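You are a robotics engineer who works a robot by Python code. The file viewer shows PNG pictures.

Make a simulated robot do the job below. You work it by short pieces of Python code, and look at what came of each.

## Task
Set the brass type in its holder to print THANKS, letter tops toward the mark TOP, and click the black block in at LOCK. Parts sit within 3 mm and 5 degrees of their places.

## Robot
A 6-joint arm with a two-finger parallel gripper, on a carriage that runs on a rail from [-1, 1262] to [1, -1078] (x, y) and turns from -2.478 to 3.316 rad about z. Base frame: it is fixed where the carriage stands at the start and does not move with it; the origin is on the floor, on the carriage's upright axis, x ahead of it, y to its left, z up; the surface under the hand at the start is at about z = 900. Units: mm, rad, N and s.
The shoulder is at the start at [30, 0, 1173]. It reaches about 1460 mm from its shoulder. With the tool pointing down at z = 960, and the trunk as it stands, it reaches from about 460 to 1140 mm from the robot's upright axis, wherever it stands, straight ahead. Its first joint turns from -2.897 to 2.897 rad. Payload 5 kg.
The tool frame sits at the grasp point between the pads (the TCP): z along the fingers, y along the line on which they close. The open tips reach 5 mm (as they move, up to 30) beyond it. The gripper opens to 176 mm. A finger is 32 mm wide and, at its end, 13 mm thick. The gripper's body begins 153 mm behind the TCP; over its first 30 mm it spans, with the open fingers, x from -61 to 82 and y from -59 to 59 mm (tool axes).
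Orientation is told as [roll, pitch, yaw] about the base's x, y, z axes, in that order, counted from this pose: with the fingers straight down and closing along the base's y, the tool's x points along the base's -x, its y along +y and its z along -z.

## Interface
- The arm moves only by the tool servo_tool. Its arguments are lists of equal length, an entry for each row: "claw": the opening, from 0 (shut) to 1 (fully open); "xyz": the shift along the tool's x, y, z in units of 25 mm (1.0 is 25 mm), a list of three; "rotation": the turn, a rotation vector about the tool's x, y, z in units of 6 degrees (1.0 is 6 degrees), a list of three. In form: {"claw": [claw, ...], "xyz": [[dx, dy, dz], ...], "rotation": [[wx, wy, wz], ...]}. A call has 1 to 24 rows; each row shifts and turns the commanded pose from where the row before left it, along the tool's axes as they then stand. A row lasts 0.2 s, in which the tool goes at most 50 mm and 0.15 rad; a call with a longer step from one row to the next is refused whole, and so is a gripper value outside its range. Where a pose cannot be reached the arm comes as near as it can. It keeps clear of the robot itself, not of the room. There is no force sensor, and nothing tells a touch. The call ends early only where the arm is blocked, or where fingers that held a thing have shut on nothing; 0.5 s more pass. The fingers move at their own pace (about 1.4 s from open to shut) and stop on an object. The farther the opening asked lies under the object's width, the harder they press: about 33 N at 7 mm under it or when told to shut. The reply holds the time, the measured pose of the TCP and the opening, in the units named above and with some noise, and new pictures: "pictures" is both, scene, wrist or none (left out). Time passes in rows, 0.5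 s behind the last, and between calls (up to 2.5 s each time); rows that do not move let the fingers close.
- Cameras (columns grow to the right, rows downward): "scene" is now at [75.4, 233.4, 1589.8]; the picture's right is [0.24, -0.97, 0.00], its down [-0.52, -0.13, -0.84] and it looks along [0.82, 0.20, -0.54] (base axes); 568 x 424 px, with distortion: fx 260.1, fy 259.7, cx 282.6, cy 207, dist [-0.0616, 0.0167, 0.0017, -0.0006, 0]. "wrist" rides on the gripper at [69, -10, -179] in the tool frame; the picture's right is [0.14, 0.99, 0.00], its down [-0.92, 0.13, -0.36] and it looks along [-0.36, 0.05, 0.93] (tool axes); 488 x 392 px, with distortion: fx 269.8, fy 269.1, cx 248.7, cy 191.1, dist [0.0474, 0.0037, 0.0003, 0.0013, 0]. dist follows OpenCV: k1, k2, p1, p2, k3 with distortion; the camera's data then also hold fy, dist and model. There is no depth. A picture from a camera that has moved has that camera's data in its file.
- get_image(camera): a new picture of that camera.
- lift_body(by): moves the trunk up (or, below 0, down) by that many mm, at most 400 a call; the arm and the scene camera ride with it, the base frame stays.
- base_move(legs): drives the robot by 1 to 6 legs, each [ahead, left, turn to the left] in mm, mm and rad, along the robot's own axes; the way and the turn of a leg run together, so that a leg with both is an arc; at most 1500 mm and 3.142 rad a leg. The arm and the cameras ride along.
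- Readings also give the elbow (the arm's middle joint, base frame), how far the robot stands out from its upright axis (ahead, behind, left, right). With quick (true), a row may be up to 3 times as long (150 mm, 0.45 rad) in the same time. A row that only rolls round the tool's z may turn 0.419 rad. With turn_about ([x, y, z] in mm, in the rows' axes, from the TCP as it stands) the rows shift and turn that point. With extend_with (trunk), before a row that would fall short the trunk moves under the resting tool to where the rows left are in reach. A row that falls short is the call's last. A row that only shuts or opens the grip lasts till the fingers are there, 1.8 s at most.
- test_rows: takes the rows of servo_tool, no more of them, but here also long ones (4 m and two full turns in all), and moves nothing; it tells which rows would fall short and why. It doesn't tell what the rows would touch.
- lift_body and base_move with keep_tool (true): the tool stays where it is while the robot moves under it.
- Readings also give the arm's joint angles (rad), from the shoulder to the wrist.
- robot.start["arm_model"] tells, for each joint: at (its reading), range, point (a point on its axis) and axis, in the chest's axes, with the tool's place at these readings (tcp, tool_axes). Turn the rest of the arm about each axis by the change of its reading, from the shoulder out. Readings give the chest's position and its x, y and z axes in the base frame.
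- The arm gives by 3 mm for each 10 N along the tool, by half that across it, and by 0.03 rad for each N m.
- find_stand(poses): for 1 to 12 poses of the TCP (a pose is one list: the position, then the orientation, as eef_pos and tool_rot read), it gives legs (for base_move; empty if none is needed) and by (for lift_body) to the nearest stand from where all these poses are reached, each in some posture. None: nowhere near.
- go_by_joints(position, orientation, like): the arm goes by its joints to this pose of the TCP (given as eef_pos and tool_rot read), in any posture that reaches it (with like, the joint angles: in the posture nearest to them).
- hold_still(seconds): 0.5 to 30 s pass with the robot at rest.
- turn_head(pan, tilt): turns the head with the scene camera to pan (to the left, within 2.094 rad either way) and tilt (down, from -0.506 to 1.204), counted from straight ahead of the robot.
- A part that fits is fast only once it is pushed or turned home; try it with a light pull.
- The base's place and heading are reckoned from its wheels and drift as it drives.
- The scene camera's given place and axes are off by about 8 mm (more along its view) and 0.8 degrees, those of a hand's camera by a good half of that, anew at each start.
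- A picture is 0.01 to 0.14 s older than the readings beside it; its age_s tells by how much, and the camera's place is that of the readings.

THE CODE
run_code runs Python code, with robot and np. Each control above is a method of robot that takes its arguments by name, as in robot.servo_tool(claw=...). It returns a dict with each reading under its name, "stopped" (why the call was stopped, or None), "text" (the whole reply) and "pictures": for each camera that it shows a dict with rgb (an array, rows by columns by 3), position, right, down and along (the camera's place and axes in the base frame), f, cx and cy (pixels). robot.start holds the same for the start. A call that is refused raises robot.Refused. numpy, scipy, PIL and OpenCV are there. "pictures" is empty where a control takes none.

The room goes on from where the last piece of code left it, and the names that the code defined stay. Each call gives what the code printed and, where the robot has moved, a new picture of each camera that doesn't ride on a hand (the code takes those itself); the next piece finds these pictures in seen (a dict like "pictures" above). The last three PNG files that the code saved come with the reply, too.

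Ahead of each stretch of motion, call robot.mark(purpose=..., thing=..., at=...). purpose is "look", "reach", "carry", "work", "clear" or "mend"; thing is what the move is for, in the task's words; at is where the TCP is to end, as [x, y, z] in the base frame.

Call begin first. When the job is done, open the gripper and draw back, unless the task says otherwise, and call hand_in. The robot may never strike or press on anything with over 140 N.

Request:
begin()

```text
The code runs in /workdir/runs/start0.
time_s: 0.0
eef_pos: [597.6, 227.7, 1175.1]
tool_rot: [0.0, 0.0, 0.001]
width: 175.9
joint angles: [-0.382, 0.286, 0.0, 1.997, 0.0, 0.859, 0.382]
elbow: [241.7, 84.0, 1787.6]
trunk travel left (down, up): [-140.0, 210.0]
robot x, y, heading: [3.4, 4.1, -0.002]
stands out: [667.0, 247.0, 1492.0, 1308.0]
chest position: [0.7, -0.5, 1172.6]
chest axes: [[1.0, 0.0, 0.0], [0.0, 1.0, 0.0], [0.0, 0.0, 1.0]]
head pan, tilt: [0.241, 0.565]
at 0 s; pictures: scene
```

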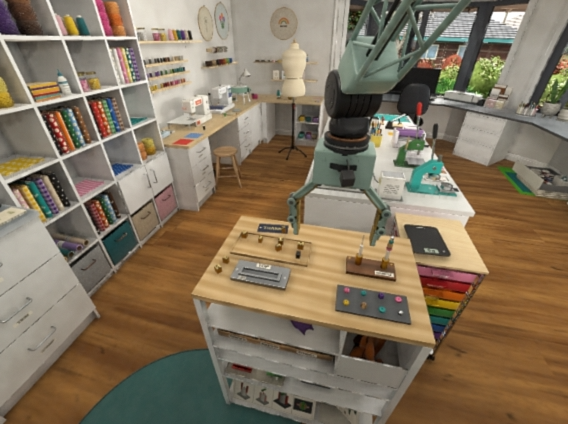

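```python
from PIL import Image
import cv2
print({k:(v if k!='pictures' else None) for k,v in robot.start.items()})
s=robot.get_image(camera='scene'); w=robot.get_image(camera='wrist')
print(s.keys()); 
S=s['pictures']['scene']; W=w['pictures']['wrist']
print({k:v for k,v in S.items() if k!='rgb'});print({k:v for k,v in W.items() if k!='rgb'})
Image.fromarray(S['rgb'][200:330,190:350]).resize((1280,1040),Image.BICUBIC).save('s.png')
Image.fromarray(W['rgb']).resize((1464,1176),Image.BICUBIC).save('w.png')
```

```text
{'stopped': None, 'text': 'time_s: 0.0\neef_pos: [597.6, 227.7, 1175.1]\ntool_rot: [0.0, 0.0, 0.001]\nwidth: 175.9\njoint angles: [-0.382, 0.286, 0.0, 1.997, 0.0, 0.859, 0.382]\nelbow: [241.7, 84.0, 1787.6]\ntrunk travel left (down, up): [-140.0, 210.0]\nrobot x, y, heading: [3.4, 4.1, -0.002]\nstands out: [667.0, 247.0, 1492.0, 1308.0]\nchest position: [0.7, -0.5, 1172.6]\nchest axes: [[1.0, 0.0, 0.0], [0.0, 1.0, 0.0], [0.0, 0.0, 1.0]]\nhead pan, tilt: [0.241, 0.565]', 'time_s': 0.0, 'eef_pos': [597.6, 227.7, 1175.1], 'tool_rot': [0.0, 0.0, 0.001], 'width': 175.9, 'joint angles': [-0.382, 0.286, 0.0, 1.997, 0.0, 0.859, 0.382], 'elbow': [241.7, 84.0, 1787.6], 'trunk travel left (down, up)': [-140.0, 210.0], 'robot x, y, heading': [3.4, 4.1, -0.002], 'stands out': [667.0, 247.0, 1492.0, 1308.0], 'chest position': [0.7, -0.5, 1172.6], 'chest axes': [[1.0, 0.0, 0.0], [0.0, 1.0, 0.0], [0.0, 0.0, 1.0]], 'head pan, tilt': [0.241, 0.565], 'pictures': None, 'arm_model': {'at': [-0.38188, 0.28676, 0.0, 1.99701, 0.0, 0.85783, 0.38188], 'range': [[-2.86234, 2.86234], [-1.46608, 2.05949], [0.0, 0.0], [0.03491, 2.56563], [-2.86234, 2.86234], [-2.00713, 2.00713], [-3.00197, 3.00197]], 'point': [[30.0, 0.0, -178.0], [30.0, 0.0, 0.0], [81.1, 20.5, 186.9], [240.5, 84.5, 610.4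], [373.5, 137.9, 545.9], [598.0, 228.1, 336.7], [598.0, 228.1, 266.7]], 'axis': [[0.0, 0.0, -1.0], [-0.3726, 0.928, 0.0], [0.0, 0.0, 0.0], [-0.3726, 0.928, 0.0], [0.702, 0.2819, -0.6541], [-0.3727, 0.928, 0.0], [0.0, -0.0001, -1.0]], 'slides': [False, False, False, False, False, False, False], 'tcp': [598.0, 228.1, 3.7], 'tool_axes': [[-1.0, 0.0, 0.0], [0.0, 1.0, -0.0001], [0.0, -0.0001, -1.0]]}}
dict_keys(['stopped', 'text', 'taken', 'pictures'])
{'position': array([  75.4,  233.4, 1589.8]), 'right': array([ 0.2383, -0.9712,  0.    ]), 'down': array([-0.5209, -0.1278, -0.844 ]), 'along': array([ 0.8197,  0.2011, -0.5364]), 'f': 260.1, 'cx': 282.6, 'cy': 207.0, 'fy': 259.7, 'dist': array([-0.0616,  0.0167,  0.0017, -0.0006,  0.    ]), 'model': 'radial', 'age_s': 0.112}
{'position': array([ 529.9,  217.6, 1356.2]), 'right': array([-0.1382,  0.9904, -0.    ]), 'down': array([0.9233, 0.1288, 0.3619]), 'along': array([ 0.3584,  0.05  , -0.9322]), 'f': 269.8, 'cx': 248.7, 'cy': 191.1, 'fy': 269.1, 'dist': array([0.0474, 0.0037, 0.0003, 0.0013, 0.    ]), 'model': 'radial', 'age_s': 0.132}
at 0 s; pictures: s.png, w.png
```

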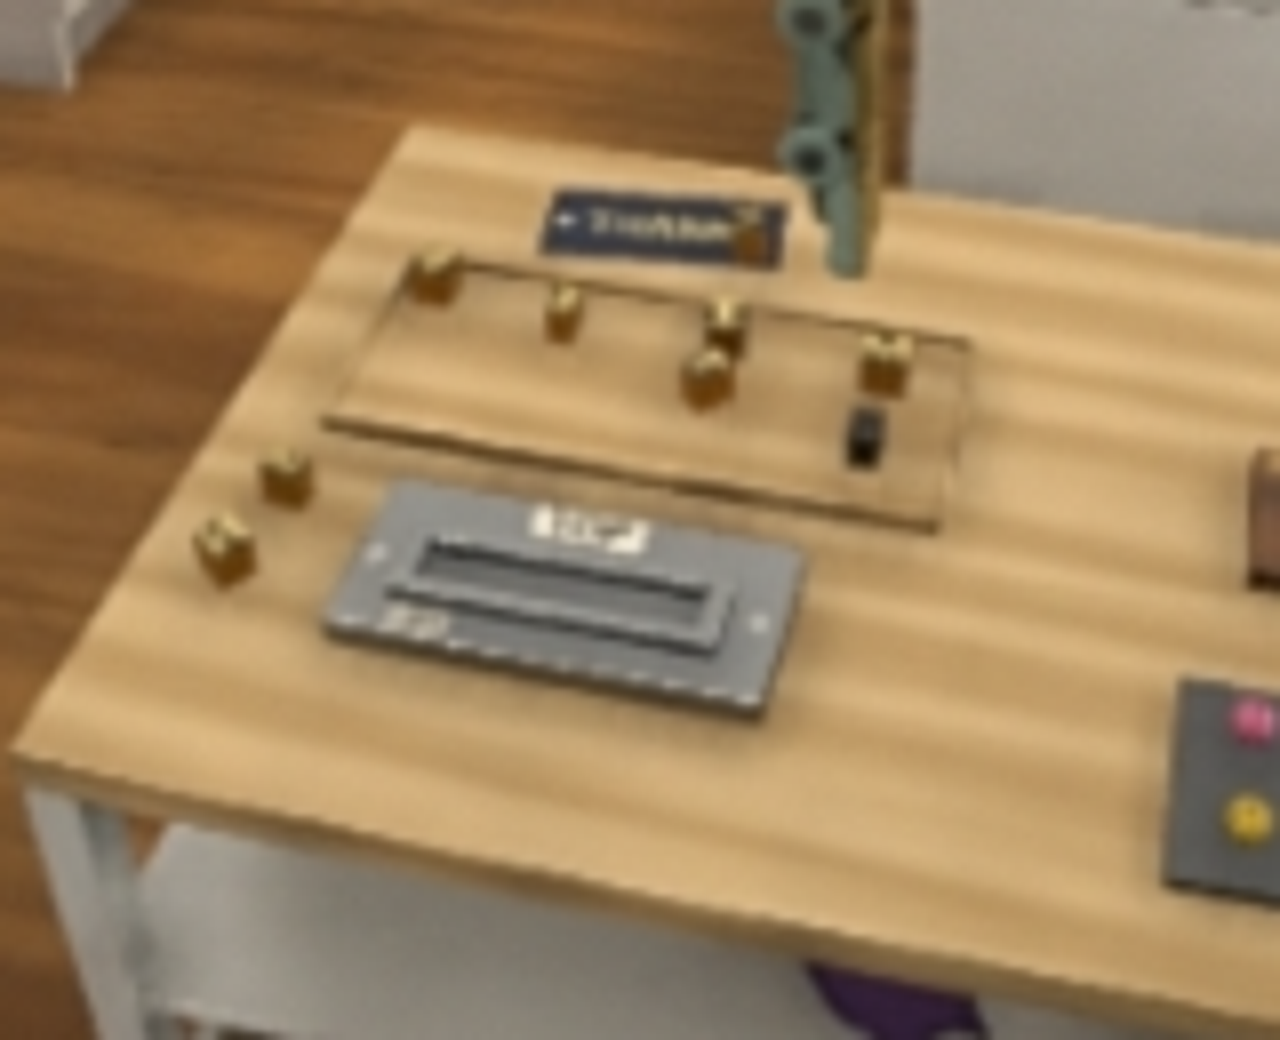

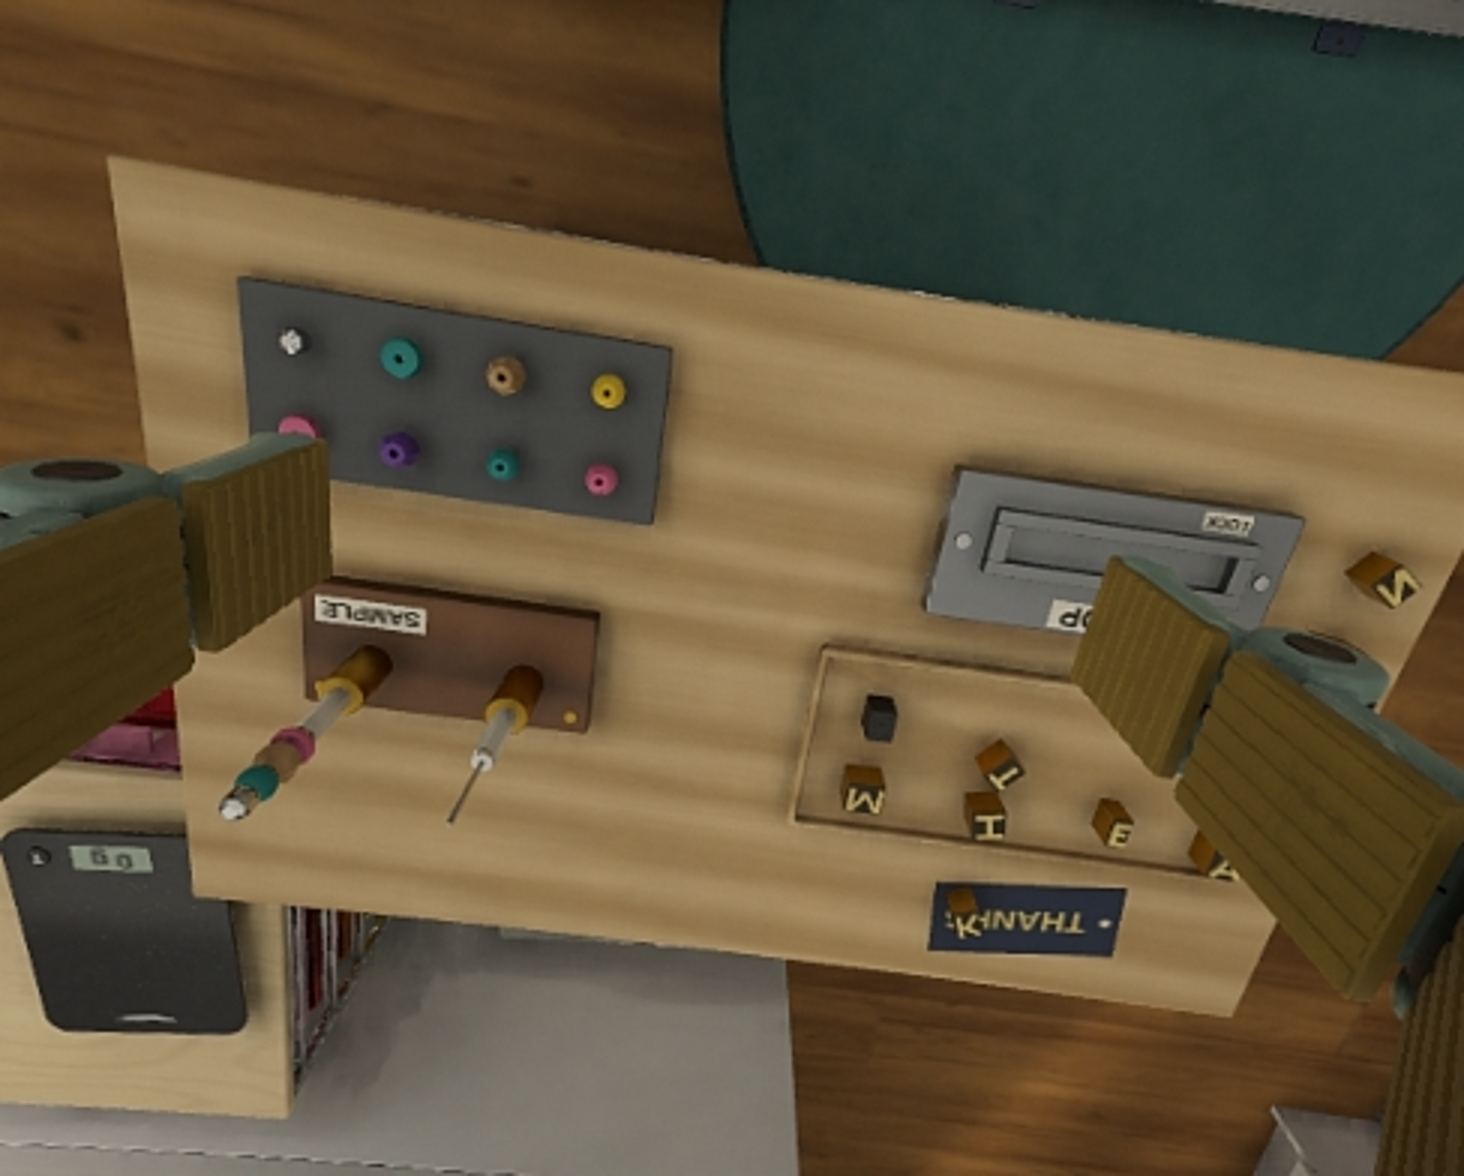

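```python
from scipy.spatial.transform import Rotation as Rot
from PIL import ImageDraw
def KD(c): return np.array([[c['f'],0,c['cx']],[0,c['fy'],c['cy']],[0,0,1.]]),np.array(c['dist'],float)
def Rc(c): return np.array([c['right'],c['down'],c['along']],float)
def proj(c,P):
    P=np.asarray(P,float); sh=P.shape[:-1]
    q=(P.reshape(-1,3)-c['position'])@Rc(c).T
    x=q[:,0]/q[:,2]; y=q[:,1]/q[:,2]; k1,k2,p1,p2,k3=c['dist']; r2=x*x+y*y
    g=1+k1*r2+k2*r2**2+k3*r2**3
    xd=x*g+2*p1*x*y+p2*(r2+2*x*x); yd=y*g+p1*(r2+2*y*y)+2*p2*x*y
    return np.stack([c['f']*xd+c['cx'],c['fy']*yd+c['cy']],-1).reshape(sh+(2,))
def ray(c,uv):
    K,D=KD(c); n=cv2.undistortPoints(np.array(uv,float).reshape(-1,1,2),K,D).reshape(-1,2)
    d=np.c_[n,np.ones(len(n))]@Rc(c); return d/np.linalg.norm(d,axis=1,keepdims=True)
def onz(c,uv,z):
    d=ray(c,uv); t=(z-c['position'][2])/d[:,2]; return c['position']+d*t[:,None]
def tri(obs):
    A=np.zeros((3,3));b=np.zeros(3)
    for c,uv in obs:
        d=ray(c,uv)[0]; M=np.eye(3)-np.outer(d,d); A+=M; b+=M@c['position']
    p=np.linalg.solve(A,b); return p,[np.round(proj(c,p)-uv,1) for c,uv in obs]
def grab(cam='wrist',n=6):
    L=[robot.get_image(camera=cam)['pictures'][cam] for i in range(n)]
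    c=dict(L[-1]); c['rgb']=np.mean([l['rgb'].astype(np.float32) for l in L],0)
    for k in ['position','right','down','along']: c[k]=np.mean([l[k] for l in L],0)
    c['spread']=np.std([l['position'] for l in L],0)
    return c
def ortho(c,z,x0,x1,y0,y1,s=4,name=None,grid=20,gain=1.0):
    # picture: up = +x, left = +y
    xs=x1-(np.arange(int((x1-x0)*s))+.5)/s; ys=y1-(np.arange(int((y1-y0)*s))+.5)/s
    X,Y=np.meshgrid(xs,ys,indexing='ij'); uv=proj(c,np.stack([X,Y,np.full_like(X,z)],-1)).astype(np.float32)
    im=cv2.remap(np.asarray(c['rgb'],np.float32),uv[...,0],uv[...,1],cv2.INTER_CUBIC)
    I=Image.fromarray(np.clip(im*gain,0,255).astype(np.uint8))
    if grid:
        d=ImageDraw.Draw(I)
        for x in range(int(np.ceil(x0/grid))*grid,int(x1)+1,grid):
            d.text((2,(x1-x)*s-5),str(x),fill=(255,255,255))
            for y in range(int(np.ceil(y0/grid))*grid,int(y1)+1,grid):
                u,v=(y1-y)*s,(x1-x)*s; d.line([u-2,v,u+2,v],fill=(0,255,255)); d.line([u,v-2,u,v+2],fill=(0,255,255))
        for y in range(int(np.ceil(y0/grid))*grid,int(y1)+1,grid): d.text(((y1-y)*s-8,2),str(y),fill=(255,255,255))
    if name: I.save(name)
    return I
def crop(c,u0,u1,v0,v1,s,name,gain=1.0):
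    I=Image.fromarray(np.clip(np.asarray(c['rgb'],np.float32)[v0:v1,u0:u1]*gain,0,255).astype(np.uint8)).resize(((u1-u0)*s,(v1-v0)*s),Image.BICUBIC)
    if name: I.save(name)
    return I
S0=grab('scene',8); W0=grab('wrist',8)
print(W0['position'],W0['spread'],S0['position'],S0['spread'])
ortho(S0,900,480,920,250,720,2.5,'s.png')
ortho(W0,900,480,920,250,720,2.5,'w.png',gain=1.3)
```

```text
[ 529.9  217.6 1356.2] [0.00000000e+00 2.84217094e-14 0.00000000e+00] [  75.4  233.4 1589.8] [1.42108547e-14 2.84217094e-14 2.27373675e-13]
at 0 s; pictures: s.png, w.png
```

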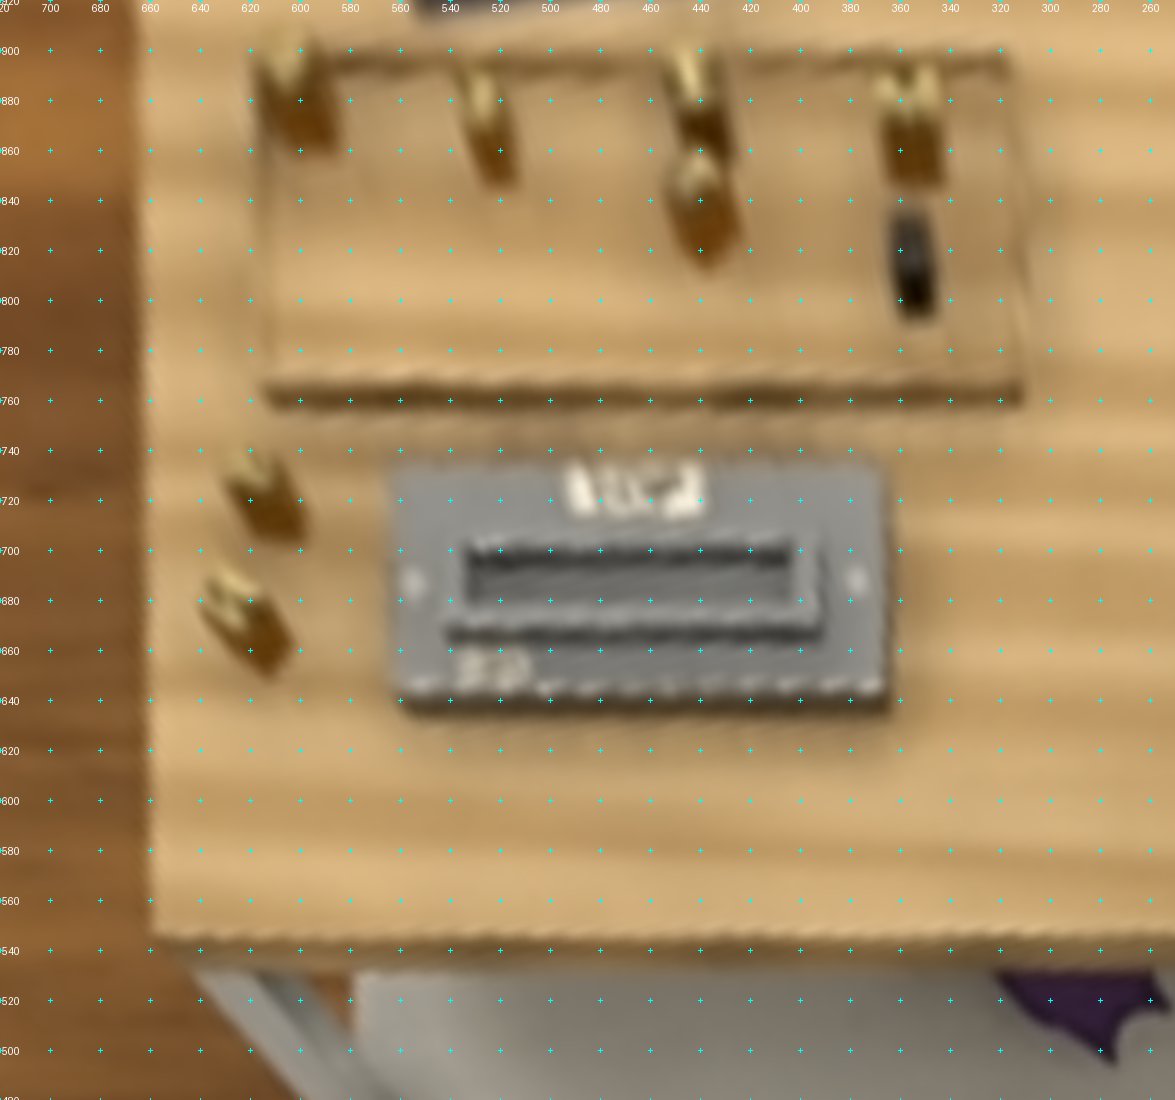

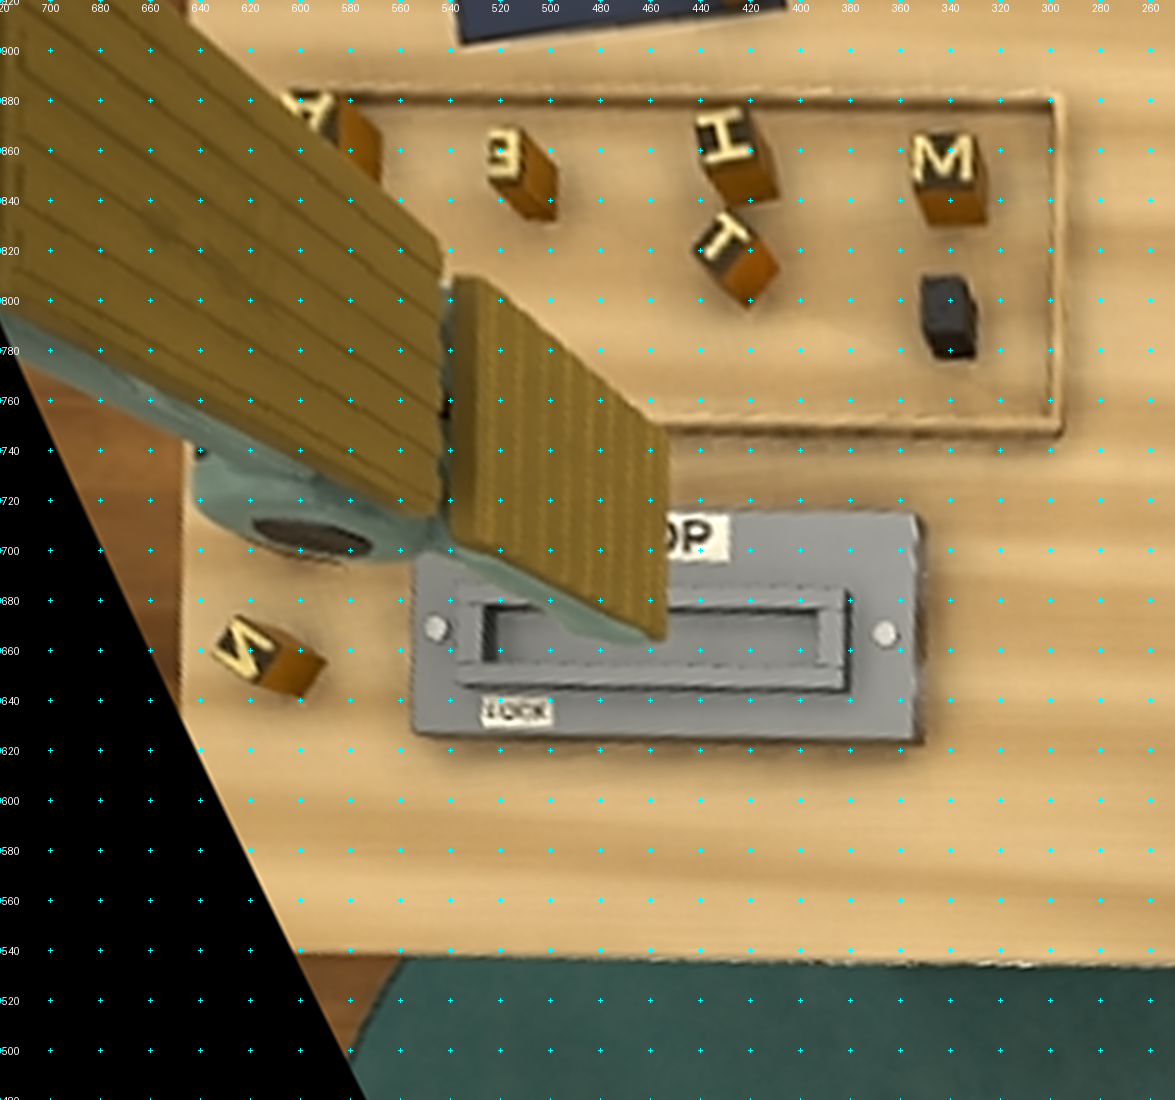

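```python
R0=np.diag([-1.,1,-1])
def Rt(rpy): return Rot.from_euler('xyz',rpy).as_matrix()@R0
cmd={'p':np.array([598.,228.,1175.5]),'yaw':0.0,'w':176.}
last={'r':robot.start}
def rows_for(path):
    # path: list of (p, yaw deg, width)
    p,y=cmd['p'].copy(),cmd['yaw']; X=[];Rr=[];C=[]
    for q,yy,w in path:
        R=Rt([0,0,np.radians(y)]); X.append((R.T@(np.array(q)-p)/25).tolist()); Rr.append([0,0,-(yy-y)/6]); C.append(float(np.clip(w/176,0,1)))
        p=np.array(q,float); y=yy
    return dict(claw=C,xyz=X,rotation=Rr)
def run(path):
    for i in range(0,len(path),24):
        part=path[i:i+24]; r=robot.servo_tool(**rows_for(part))
        cmd.update(p=np.array(part[-1][0],float),yaw=part[-1][1],w=part[-1][2]); last['r']=r
        if r['stopped']: print('STOPPED',r['text']); break
    print('cmd',np.round(cmd['p'],1),round(cmd['yaw'],1),cmd['w'],'| meas',r['eef_pos'],np.round(np.degrees(r['tool_rot']),2),r['width'],'t',r['time_s'])
    return r
def line(p,yaw=None,w=None,v=30,n=None,start=None):
    p0,y0,w0=start if start else (cmd['p'],cmd['yaw'],cmd['w']); p0=np.array(p0,float)
    p=np.array(p,float); yaw=y0 if yaw is None else yaw; w=w0 if w is None else w
    n=n or max(2,int(np.ceil(1.5*max(np.linalg.norm(p-p0)/v,abs(yaw-y0)/8.2))))
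    t=np.arange(1,n+1)/n; s=t*t*(3-2*t)
    return [(p0+(p-p0)*k,y0+(yaw-y0)*k,w) for k in s]
views={}
def snap(name,n=6):
    c=grab('wrist',n); r=last['r']; c['eef']=np.array(r['eef_pos']); c['rot']=np.array(r['tool_rot']); c['width']=r['width']; c['cmd']=(cmd['p'].copy(),cmd['yaw'],cmd['w']); views[name]=c
    return c
W0['eef']=np.array(robot.start['eef_pos']);W0['rot']=np.array(robot.start['tool_rot']);W0['width']=175.9;W0['cmd']=(cmd['p'].copy(),0,176);views['v0']=W0
robot.mark(purpose='reach',thing='brass type T',at=[810,418,945])
r=run(line([760,400,1060],25,100,v=40))
print(r['text'])
c=snap('v1'); crop(c,0,488,0,392,3,'w.png',1.3); ortho(c,900,600,980,280,680,3,'o.png',gain=1.3)
print({k:v for k,v in c.items() if k!='rgb'})
```

```text
cmd [ 760.  400. 1060.] 25.0 100 | meas [760.2, 398.3, 1060.6] [ 0.17  0.29 24.92] 100.2 t 2.5
time_s: 2.5
eef_pos: [760.2, 398.3, 1060.6]
tool_rot: [0.003, 0.005, 0.435]
width: 100.2
joint angles: [-0.501, 0.672, 0.0, 1.578, 0.002, 0.897, 0.061]
elbow: [414.4, 211.2, 1652.1]
joints allow a turn about the tool's z of: [2.793, -2.967]
trunk travel left (down, up): [-140.0, 210.0]
robot x, y, heading: [3.4, 4.1, -0.002]
stands out: [832.0, 247.0, 1492.0, 1308.0]
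chest position: [0.6, -0.6, 1172.6]
chest axes: [[1.0, 0.0, 0.0001], [0.0, 1.0, 0.0], [-0.0001, 0.0, 1.0]]
head pan, tilt: [0.241, 0.565]
{'position': array([ 703.5,  361.9, 1240. ]), 'right': array([-0.5441,  0.839 ,  0.0025]), 'down': array([0.7839, 0.5074, 0.3578]), 'along': array([ 0.299 ,  0.1967, -0.9338]), 'f': 269.8, 'cx': 248.7, 'cy': 191.1, 'fy': 269.1, 'dist': array([0.0474, 0.0037, 0.0003, 0.0013, 0.    ]), 'model': 'radial', 'age_s': 0.14, 'spread': array([0.00000000e+00, 5.68434189e-14, 0.00000000e+00]), 'eef': array([ 760.2,  398.3, 1060.6]), 'rot': array([0.003, 0.005, 0.435]), 'width': 100.2, 'cmd': (array([ 760.,  400., 1060.]), np.float64(25.0), 100)}
at 2 s; pictures: scene, w.png, o.png
```

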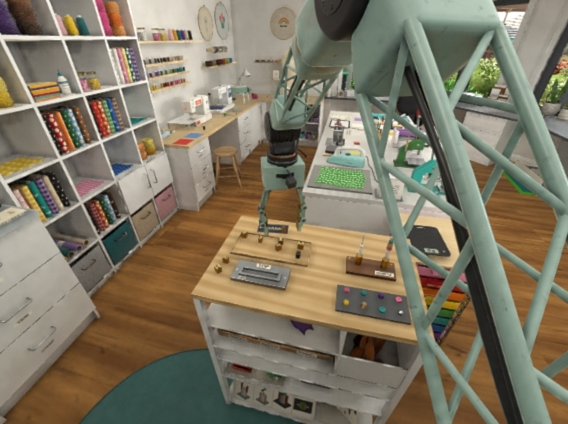

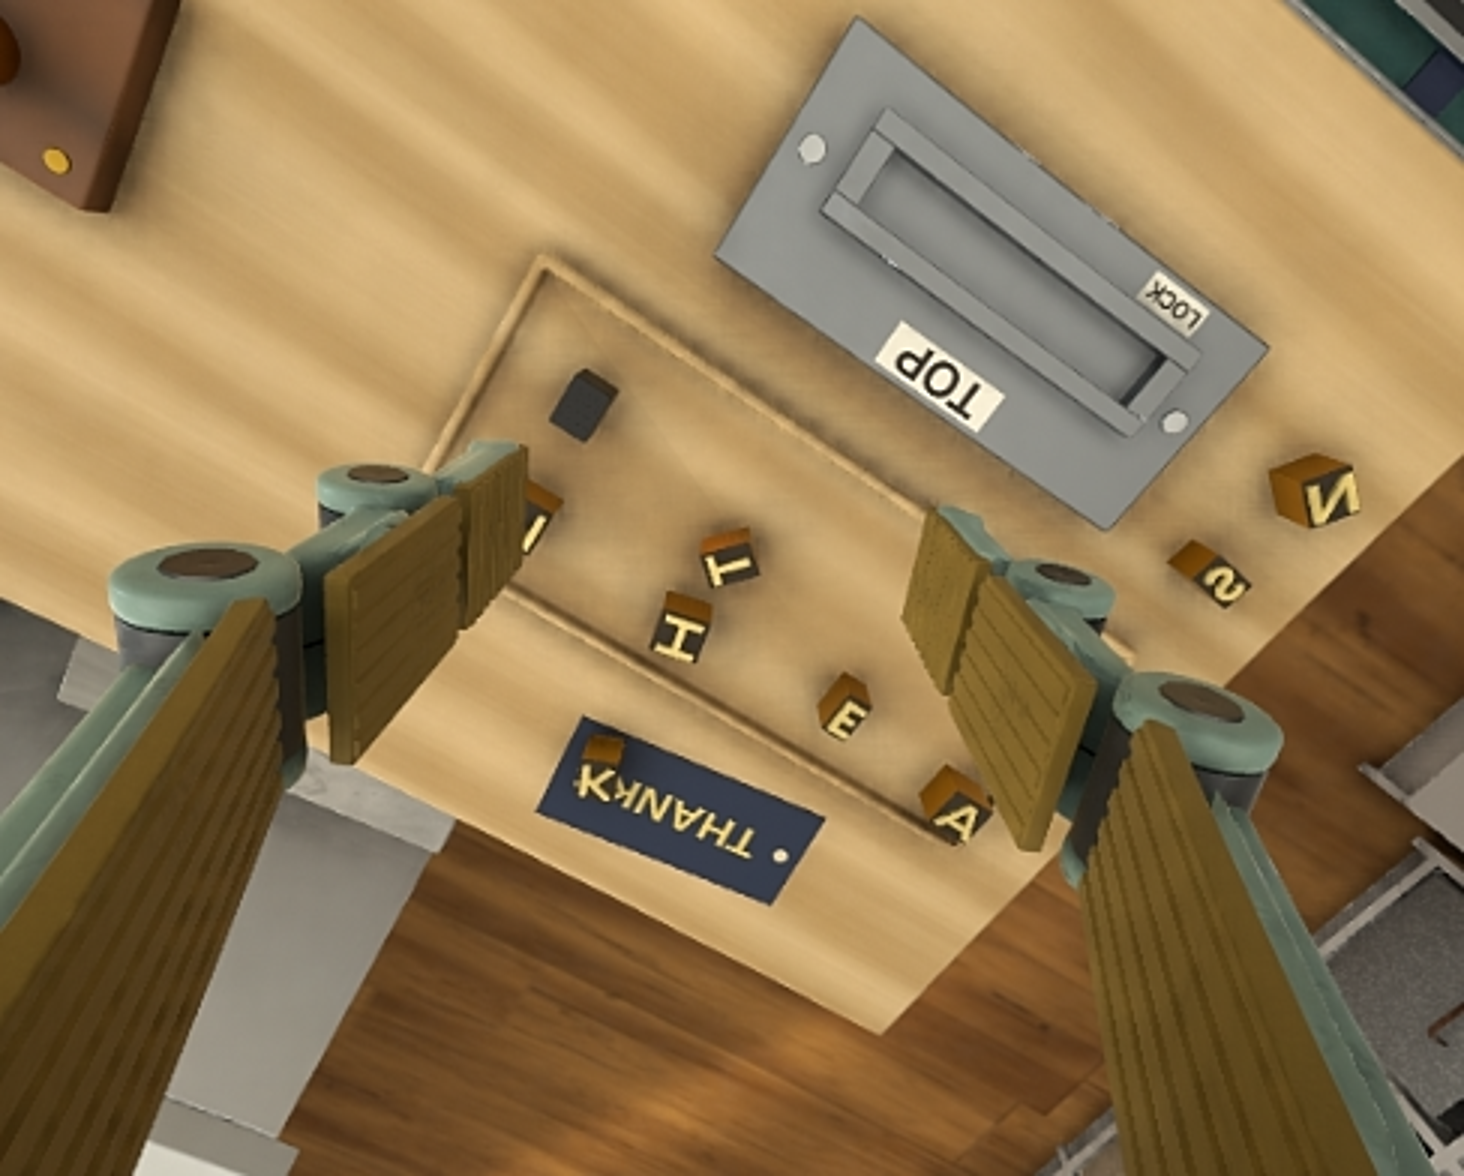

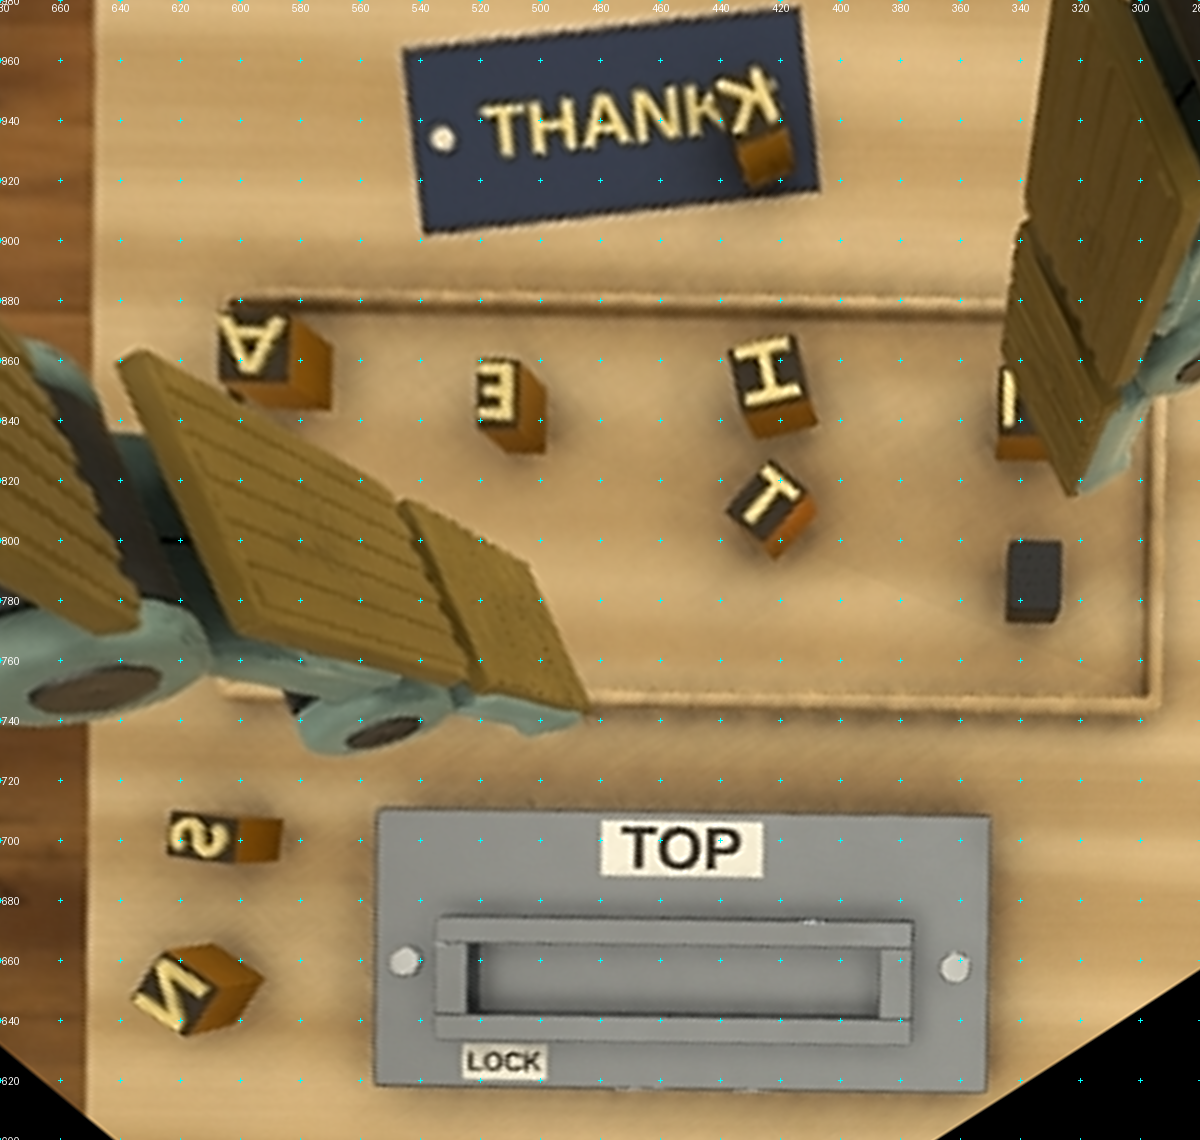

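```python
def zoom(c,u,v,h=20,s=12,gain=1.5,ticks=True):
    u=int(round(u));v=int(round(v))
    M=np.array([[1/s,0,u-h+0.5/s],[0,1/s,v-h+0.5/s]])
    im=cv2.warpAffine(np.asarray(c['rgb'],np.float32),M,(2*h*s,2*h*s),flags=cv2.INTER_CUBIC|cv2.WARP_INVERSE_MAP)
    I=Image.fromarray(np.clip(im*gain,0,255).astype(np.uint8)); d=ImageDraw.Draw(I)
    if ticks:
        for k in range(-h,h):
            if (u+k)%10==0: d.line([(k+h)*s,0,(k+h)*s,8],fill=(0,255,255)); d.text(((k+h)*s+2,8),str(u+k),fill=(0,255,255))
            if (v+k)%10==0: d.line([0,(k+h)*s,8,(k+h)*s],fill=(0,255,255)); d.text((10,(k+h)*s-5),str(v+k),fill=(0,255,255))
    I.info['o']=(u-h,v-h,s)
    return I
def sheet(L,nc,name):
    w=max(i.size[0] for i in L);h=max(i.size[1] for i in L); nr=(len(L)+nc-1)//nc
    I=Image.new('RGB',(w*nc,h*nr))
    for k,i in enumerate(L): I.paste(i,((k%nc)*w,(k//nc)*h))
    I.save(name)
c=views['v1']
sheet([zoom(c,u/3,v/3) for u,v in [(728,560),(682,626),(955,803),(1315,490),(600,770),(1210,574)]],3,'z.png')
sheet([zoom(c,u/3,v/3,30,12) for u,v in [(860,170),(1150,380)]],2,'z2.png')
for a,b in [((963,540),(812,149)),((1261,582),(1175,421)),((1105,923),(780,856)),((570,717),(57,161))]:
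    print(tri([(W0,(np.array(a)+.5)/3-.5),(c,(np.array(b)+.5)/3-.5)]))
```

```text
(array([660.35882882, 360.87815525, 917.07032863]), [array([ 0.5, -0.2]), array([-0.9,  0.1])])
(array([662.07771307, 533.53353268, 918.41298709]), [array([ 1., -0.]), array([-1.3, -0.2])])
(array([939.03083815, 535.26579129, 893.47650884]), [array([ 0.3, -0.2]), array([-0.5,  0.1])])
(array([809.36719853, 145.08693006, 914.6406826 ]), [array([ 0.2, -0.3]), array([-0.8,  0.2])])
at 2 s; pictures: z.png, z2.png
```

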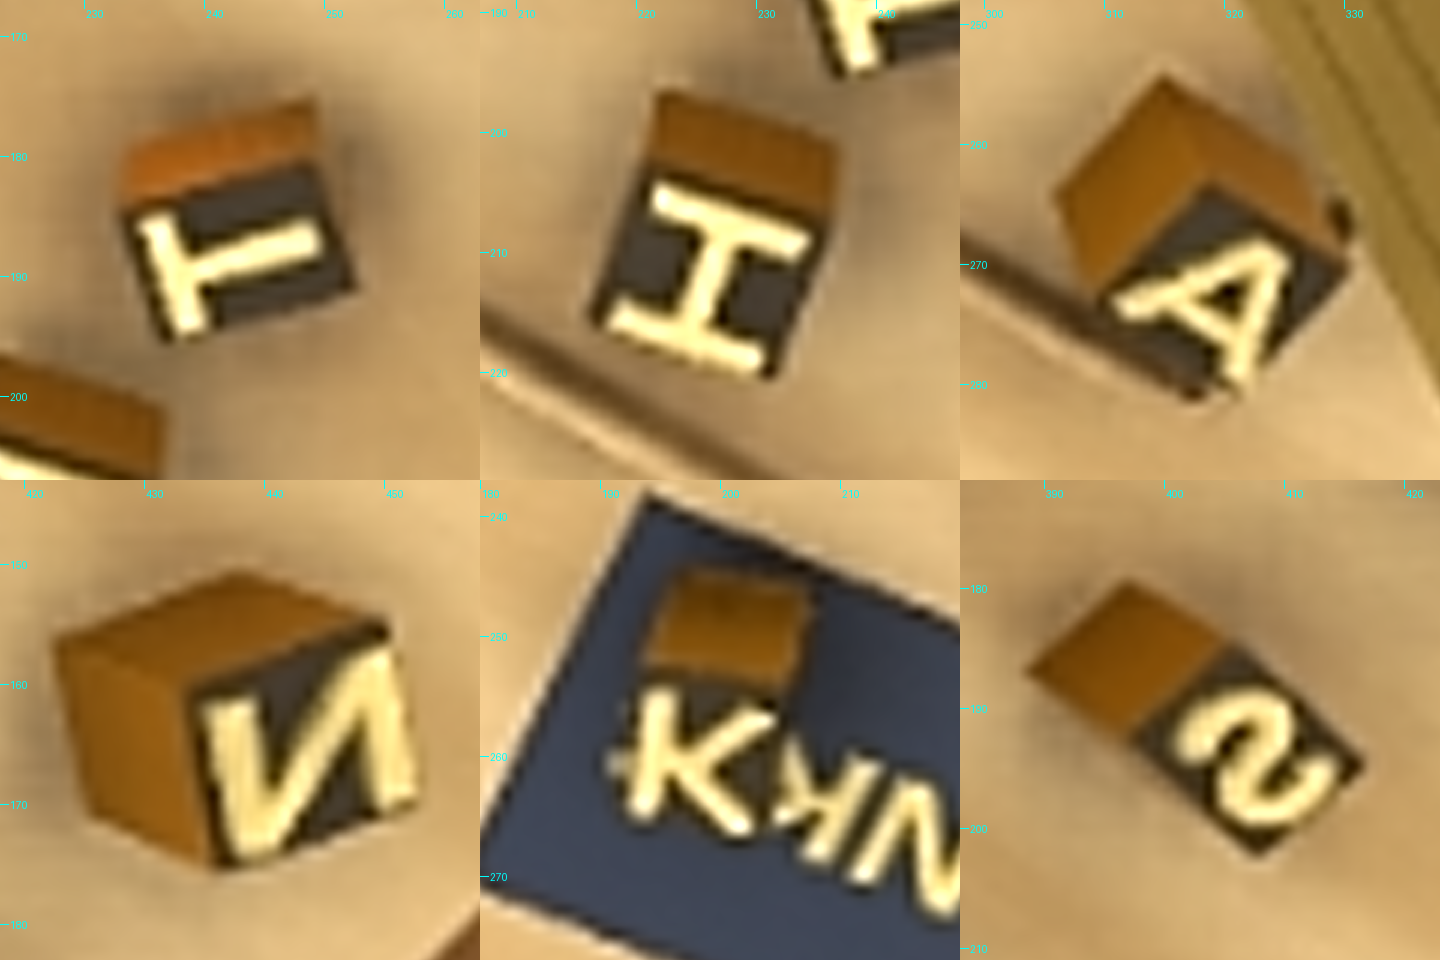

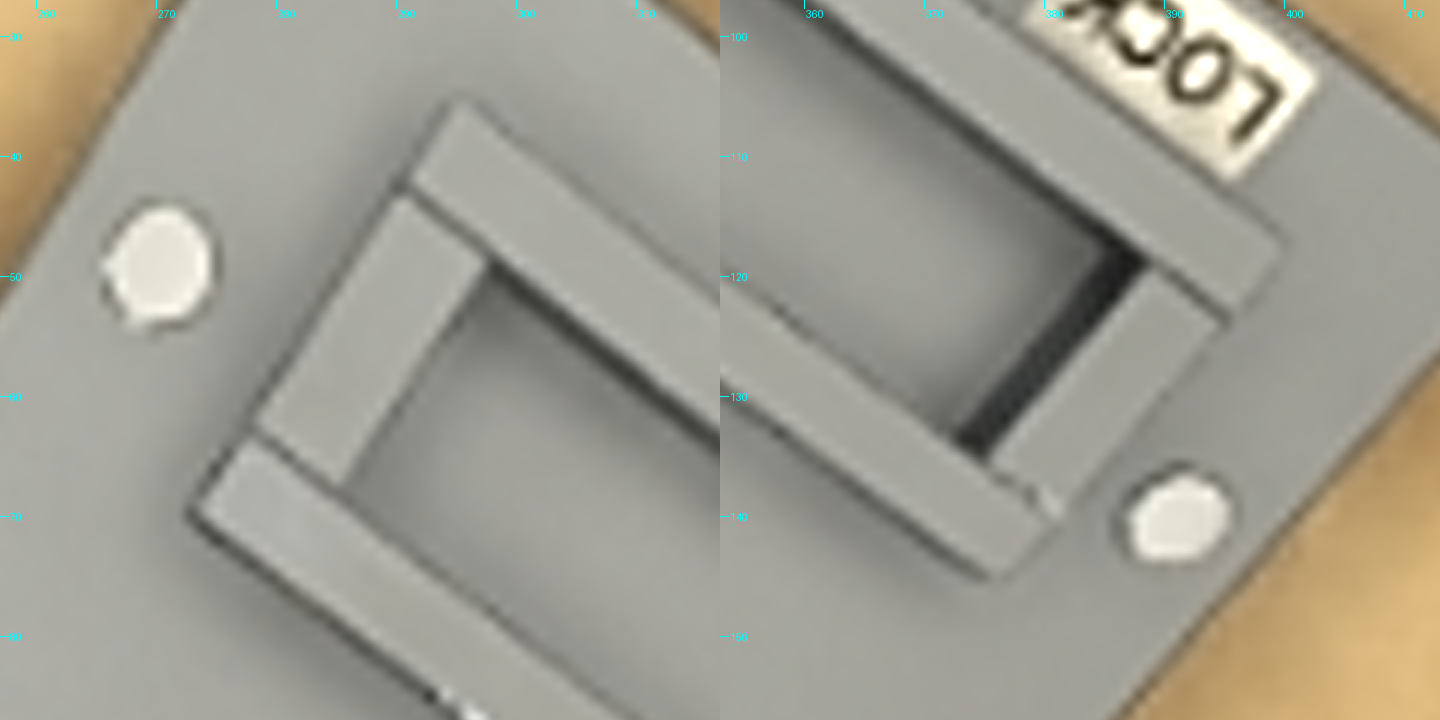

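```python
c=views['v1']
uv=np.array([(120,210),(310,162),(357,290),(167,342)])/12+[223,167]
P=onz(c,uv,928); print(P,P.mean(0)); u=P[0]-P[1]+P[3]-P[2]; print(np.degrees(np.arctan2(u[1],u[0])),np.linalg.norm(u)/2,np.linalg.norm(P[0]-P[3]))
r=run(line([803,414,1000],48,40,v=30))
c=snap('v2'); crop(c,0,488,0,392,3,'w.png',1.3); ortho(c,900,600,980,280,680,3,'o.png',gain=1.3)
print({k:v for k,v in c.items() if k!='rgb'})
```

```text
[[806.57231946 406.72128358 928.        ]
 [791.66489756 420.2015716  928.        ]
 [800.75073881 431.88028692 928.        ]
 [816.31767697 418.49713346 928.        ]] [803.8264082  419.32506889 928.        ]
-41.39648662568178 20.312133740899228 15.285373190028299
cmd [ 803.  414. 1000.] 48.0 40 | meas [802.9, 414.4, 1001.1] [ 0.    0.46 48.19] 40.0 t 4.0
{'position': array([ 765.5,  356.9, 1181.1]), 'right': array([-8.297e-01,  5.582e-01, -2.000e-04]), 'down': array([0.5215, 0.7753, 0.3563]), 'along': array([ 0.199 ,  0.2955, -0.9344]), 'f': 269.8, 'cx': 248.7, 'cy': 191.1, 'fy': 269.1, 'dist': array([0.0474, 0.0037, 0.0003, 0.0013, 0.    ]), 'model': 'radial', 'age_s': 0.111, 'spread': array([0.00000000e+00, 5.68434189e-14, 2.27373675e-13]), 'eef': array([ 802.9,  414.4, 1001.1]), 'rot': array([0.   , 0.008, 0.841]), 'width': 40.0, 'cmd': (array([ 803.,  414., 1000.]), np.float64(48.0), 40)}
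at 4 s; pictures: scene, w.png, o.png
```

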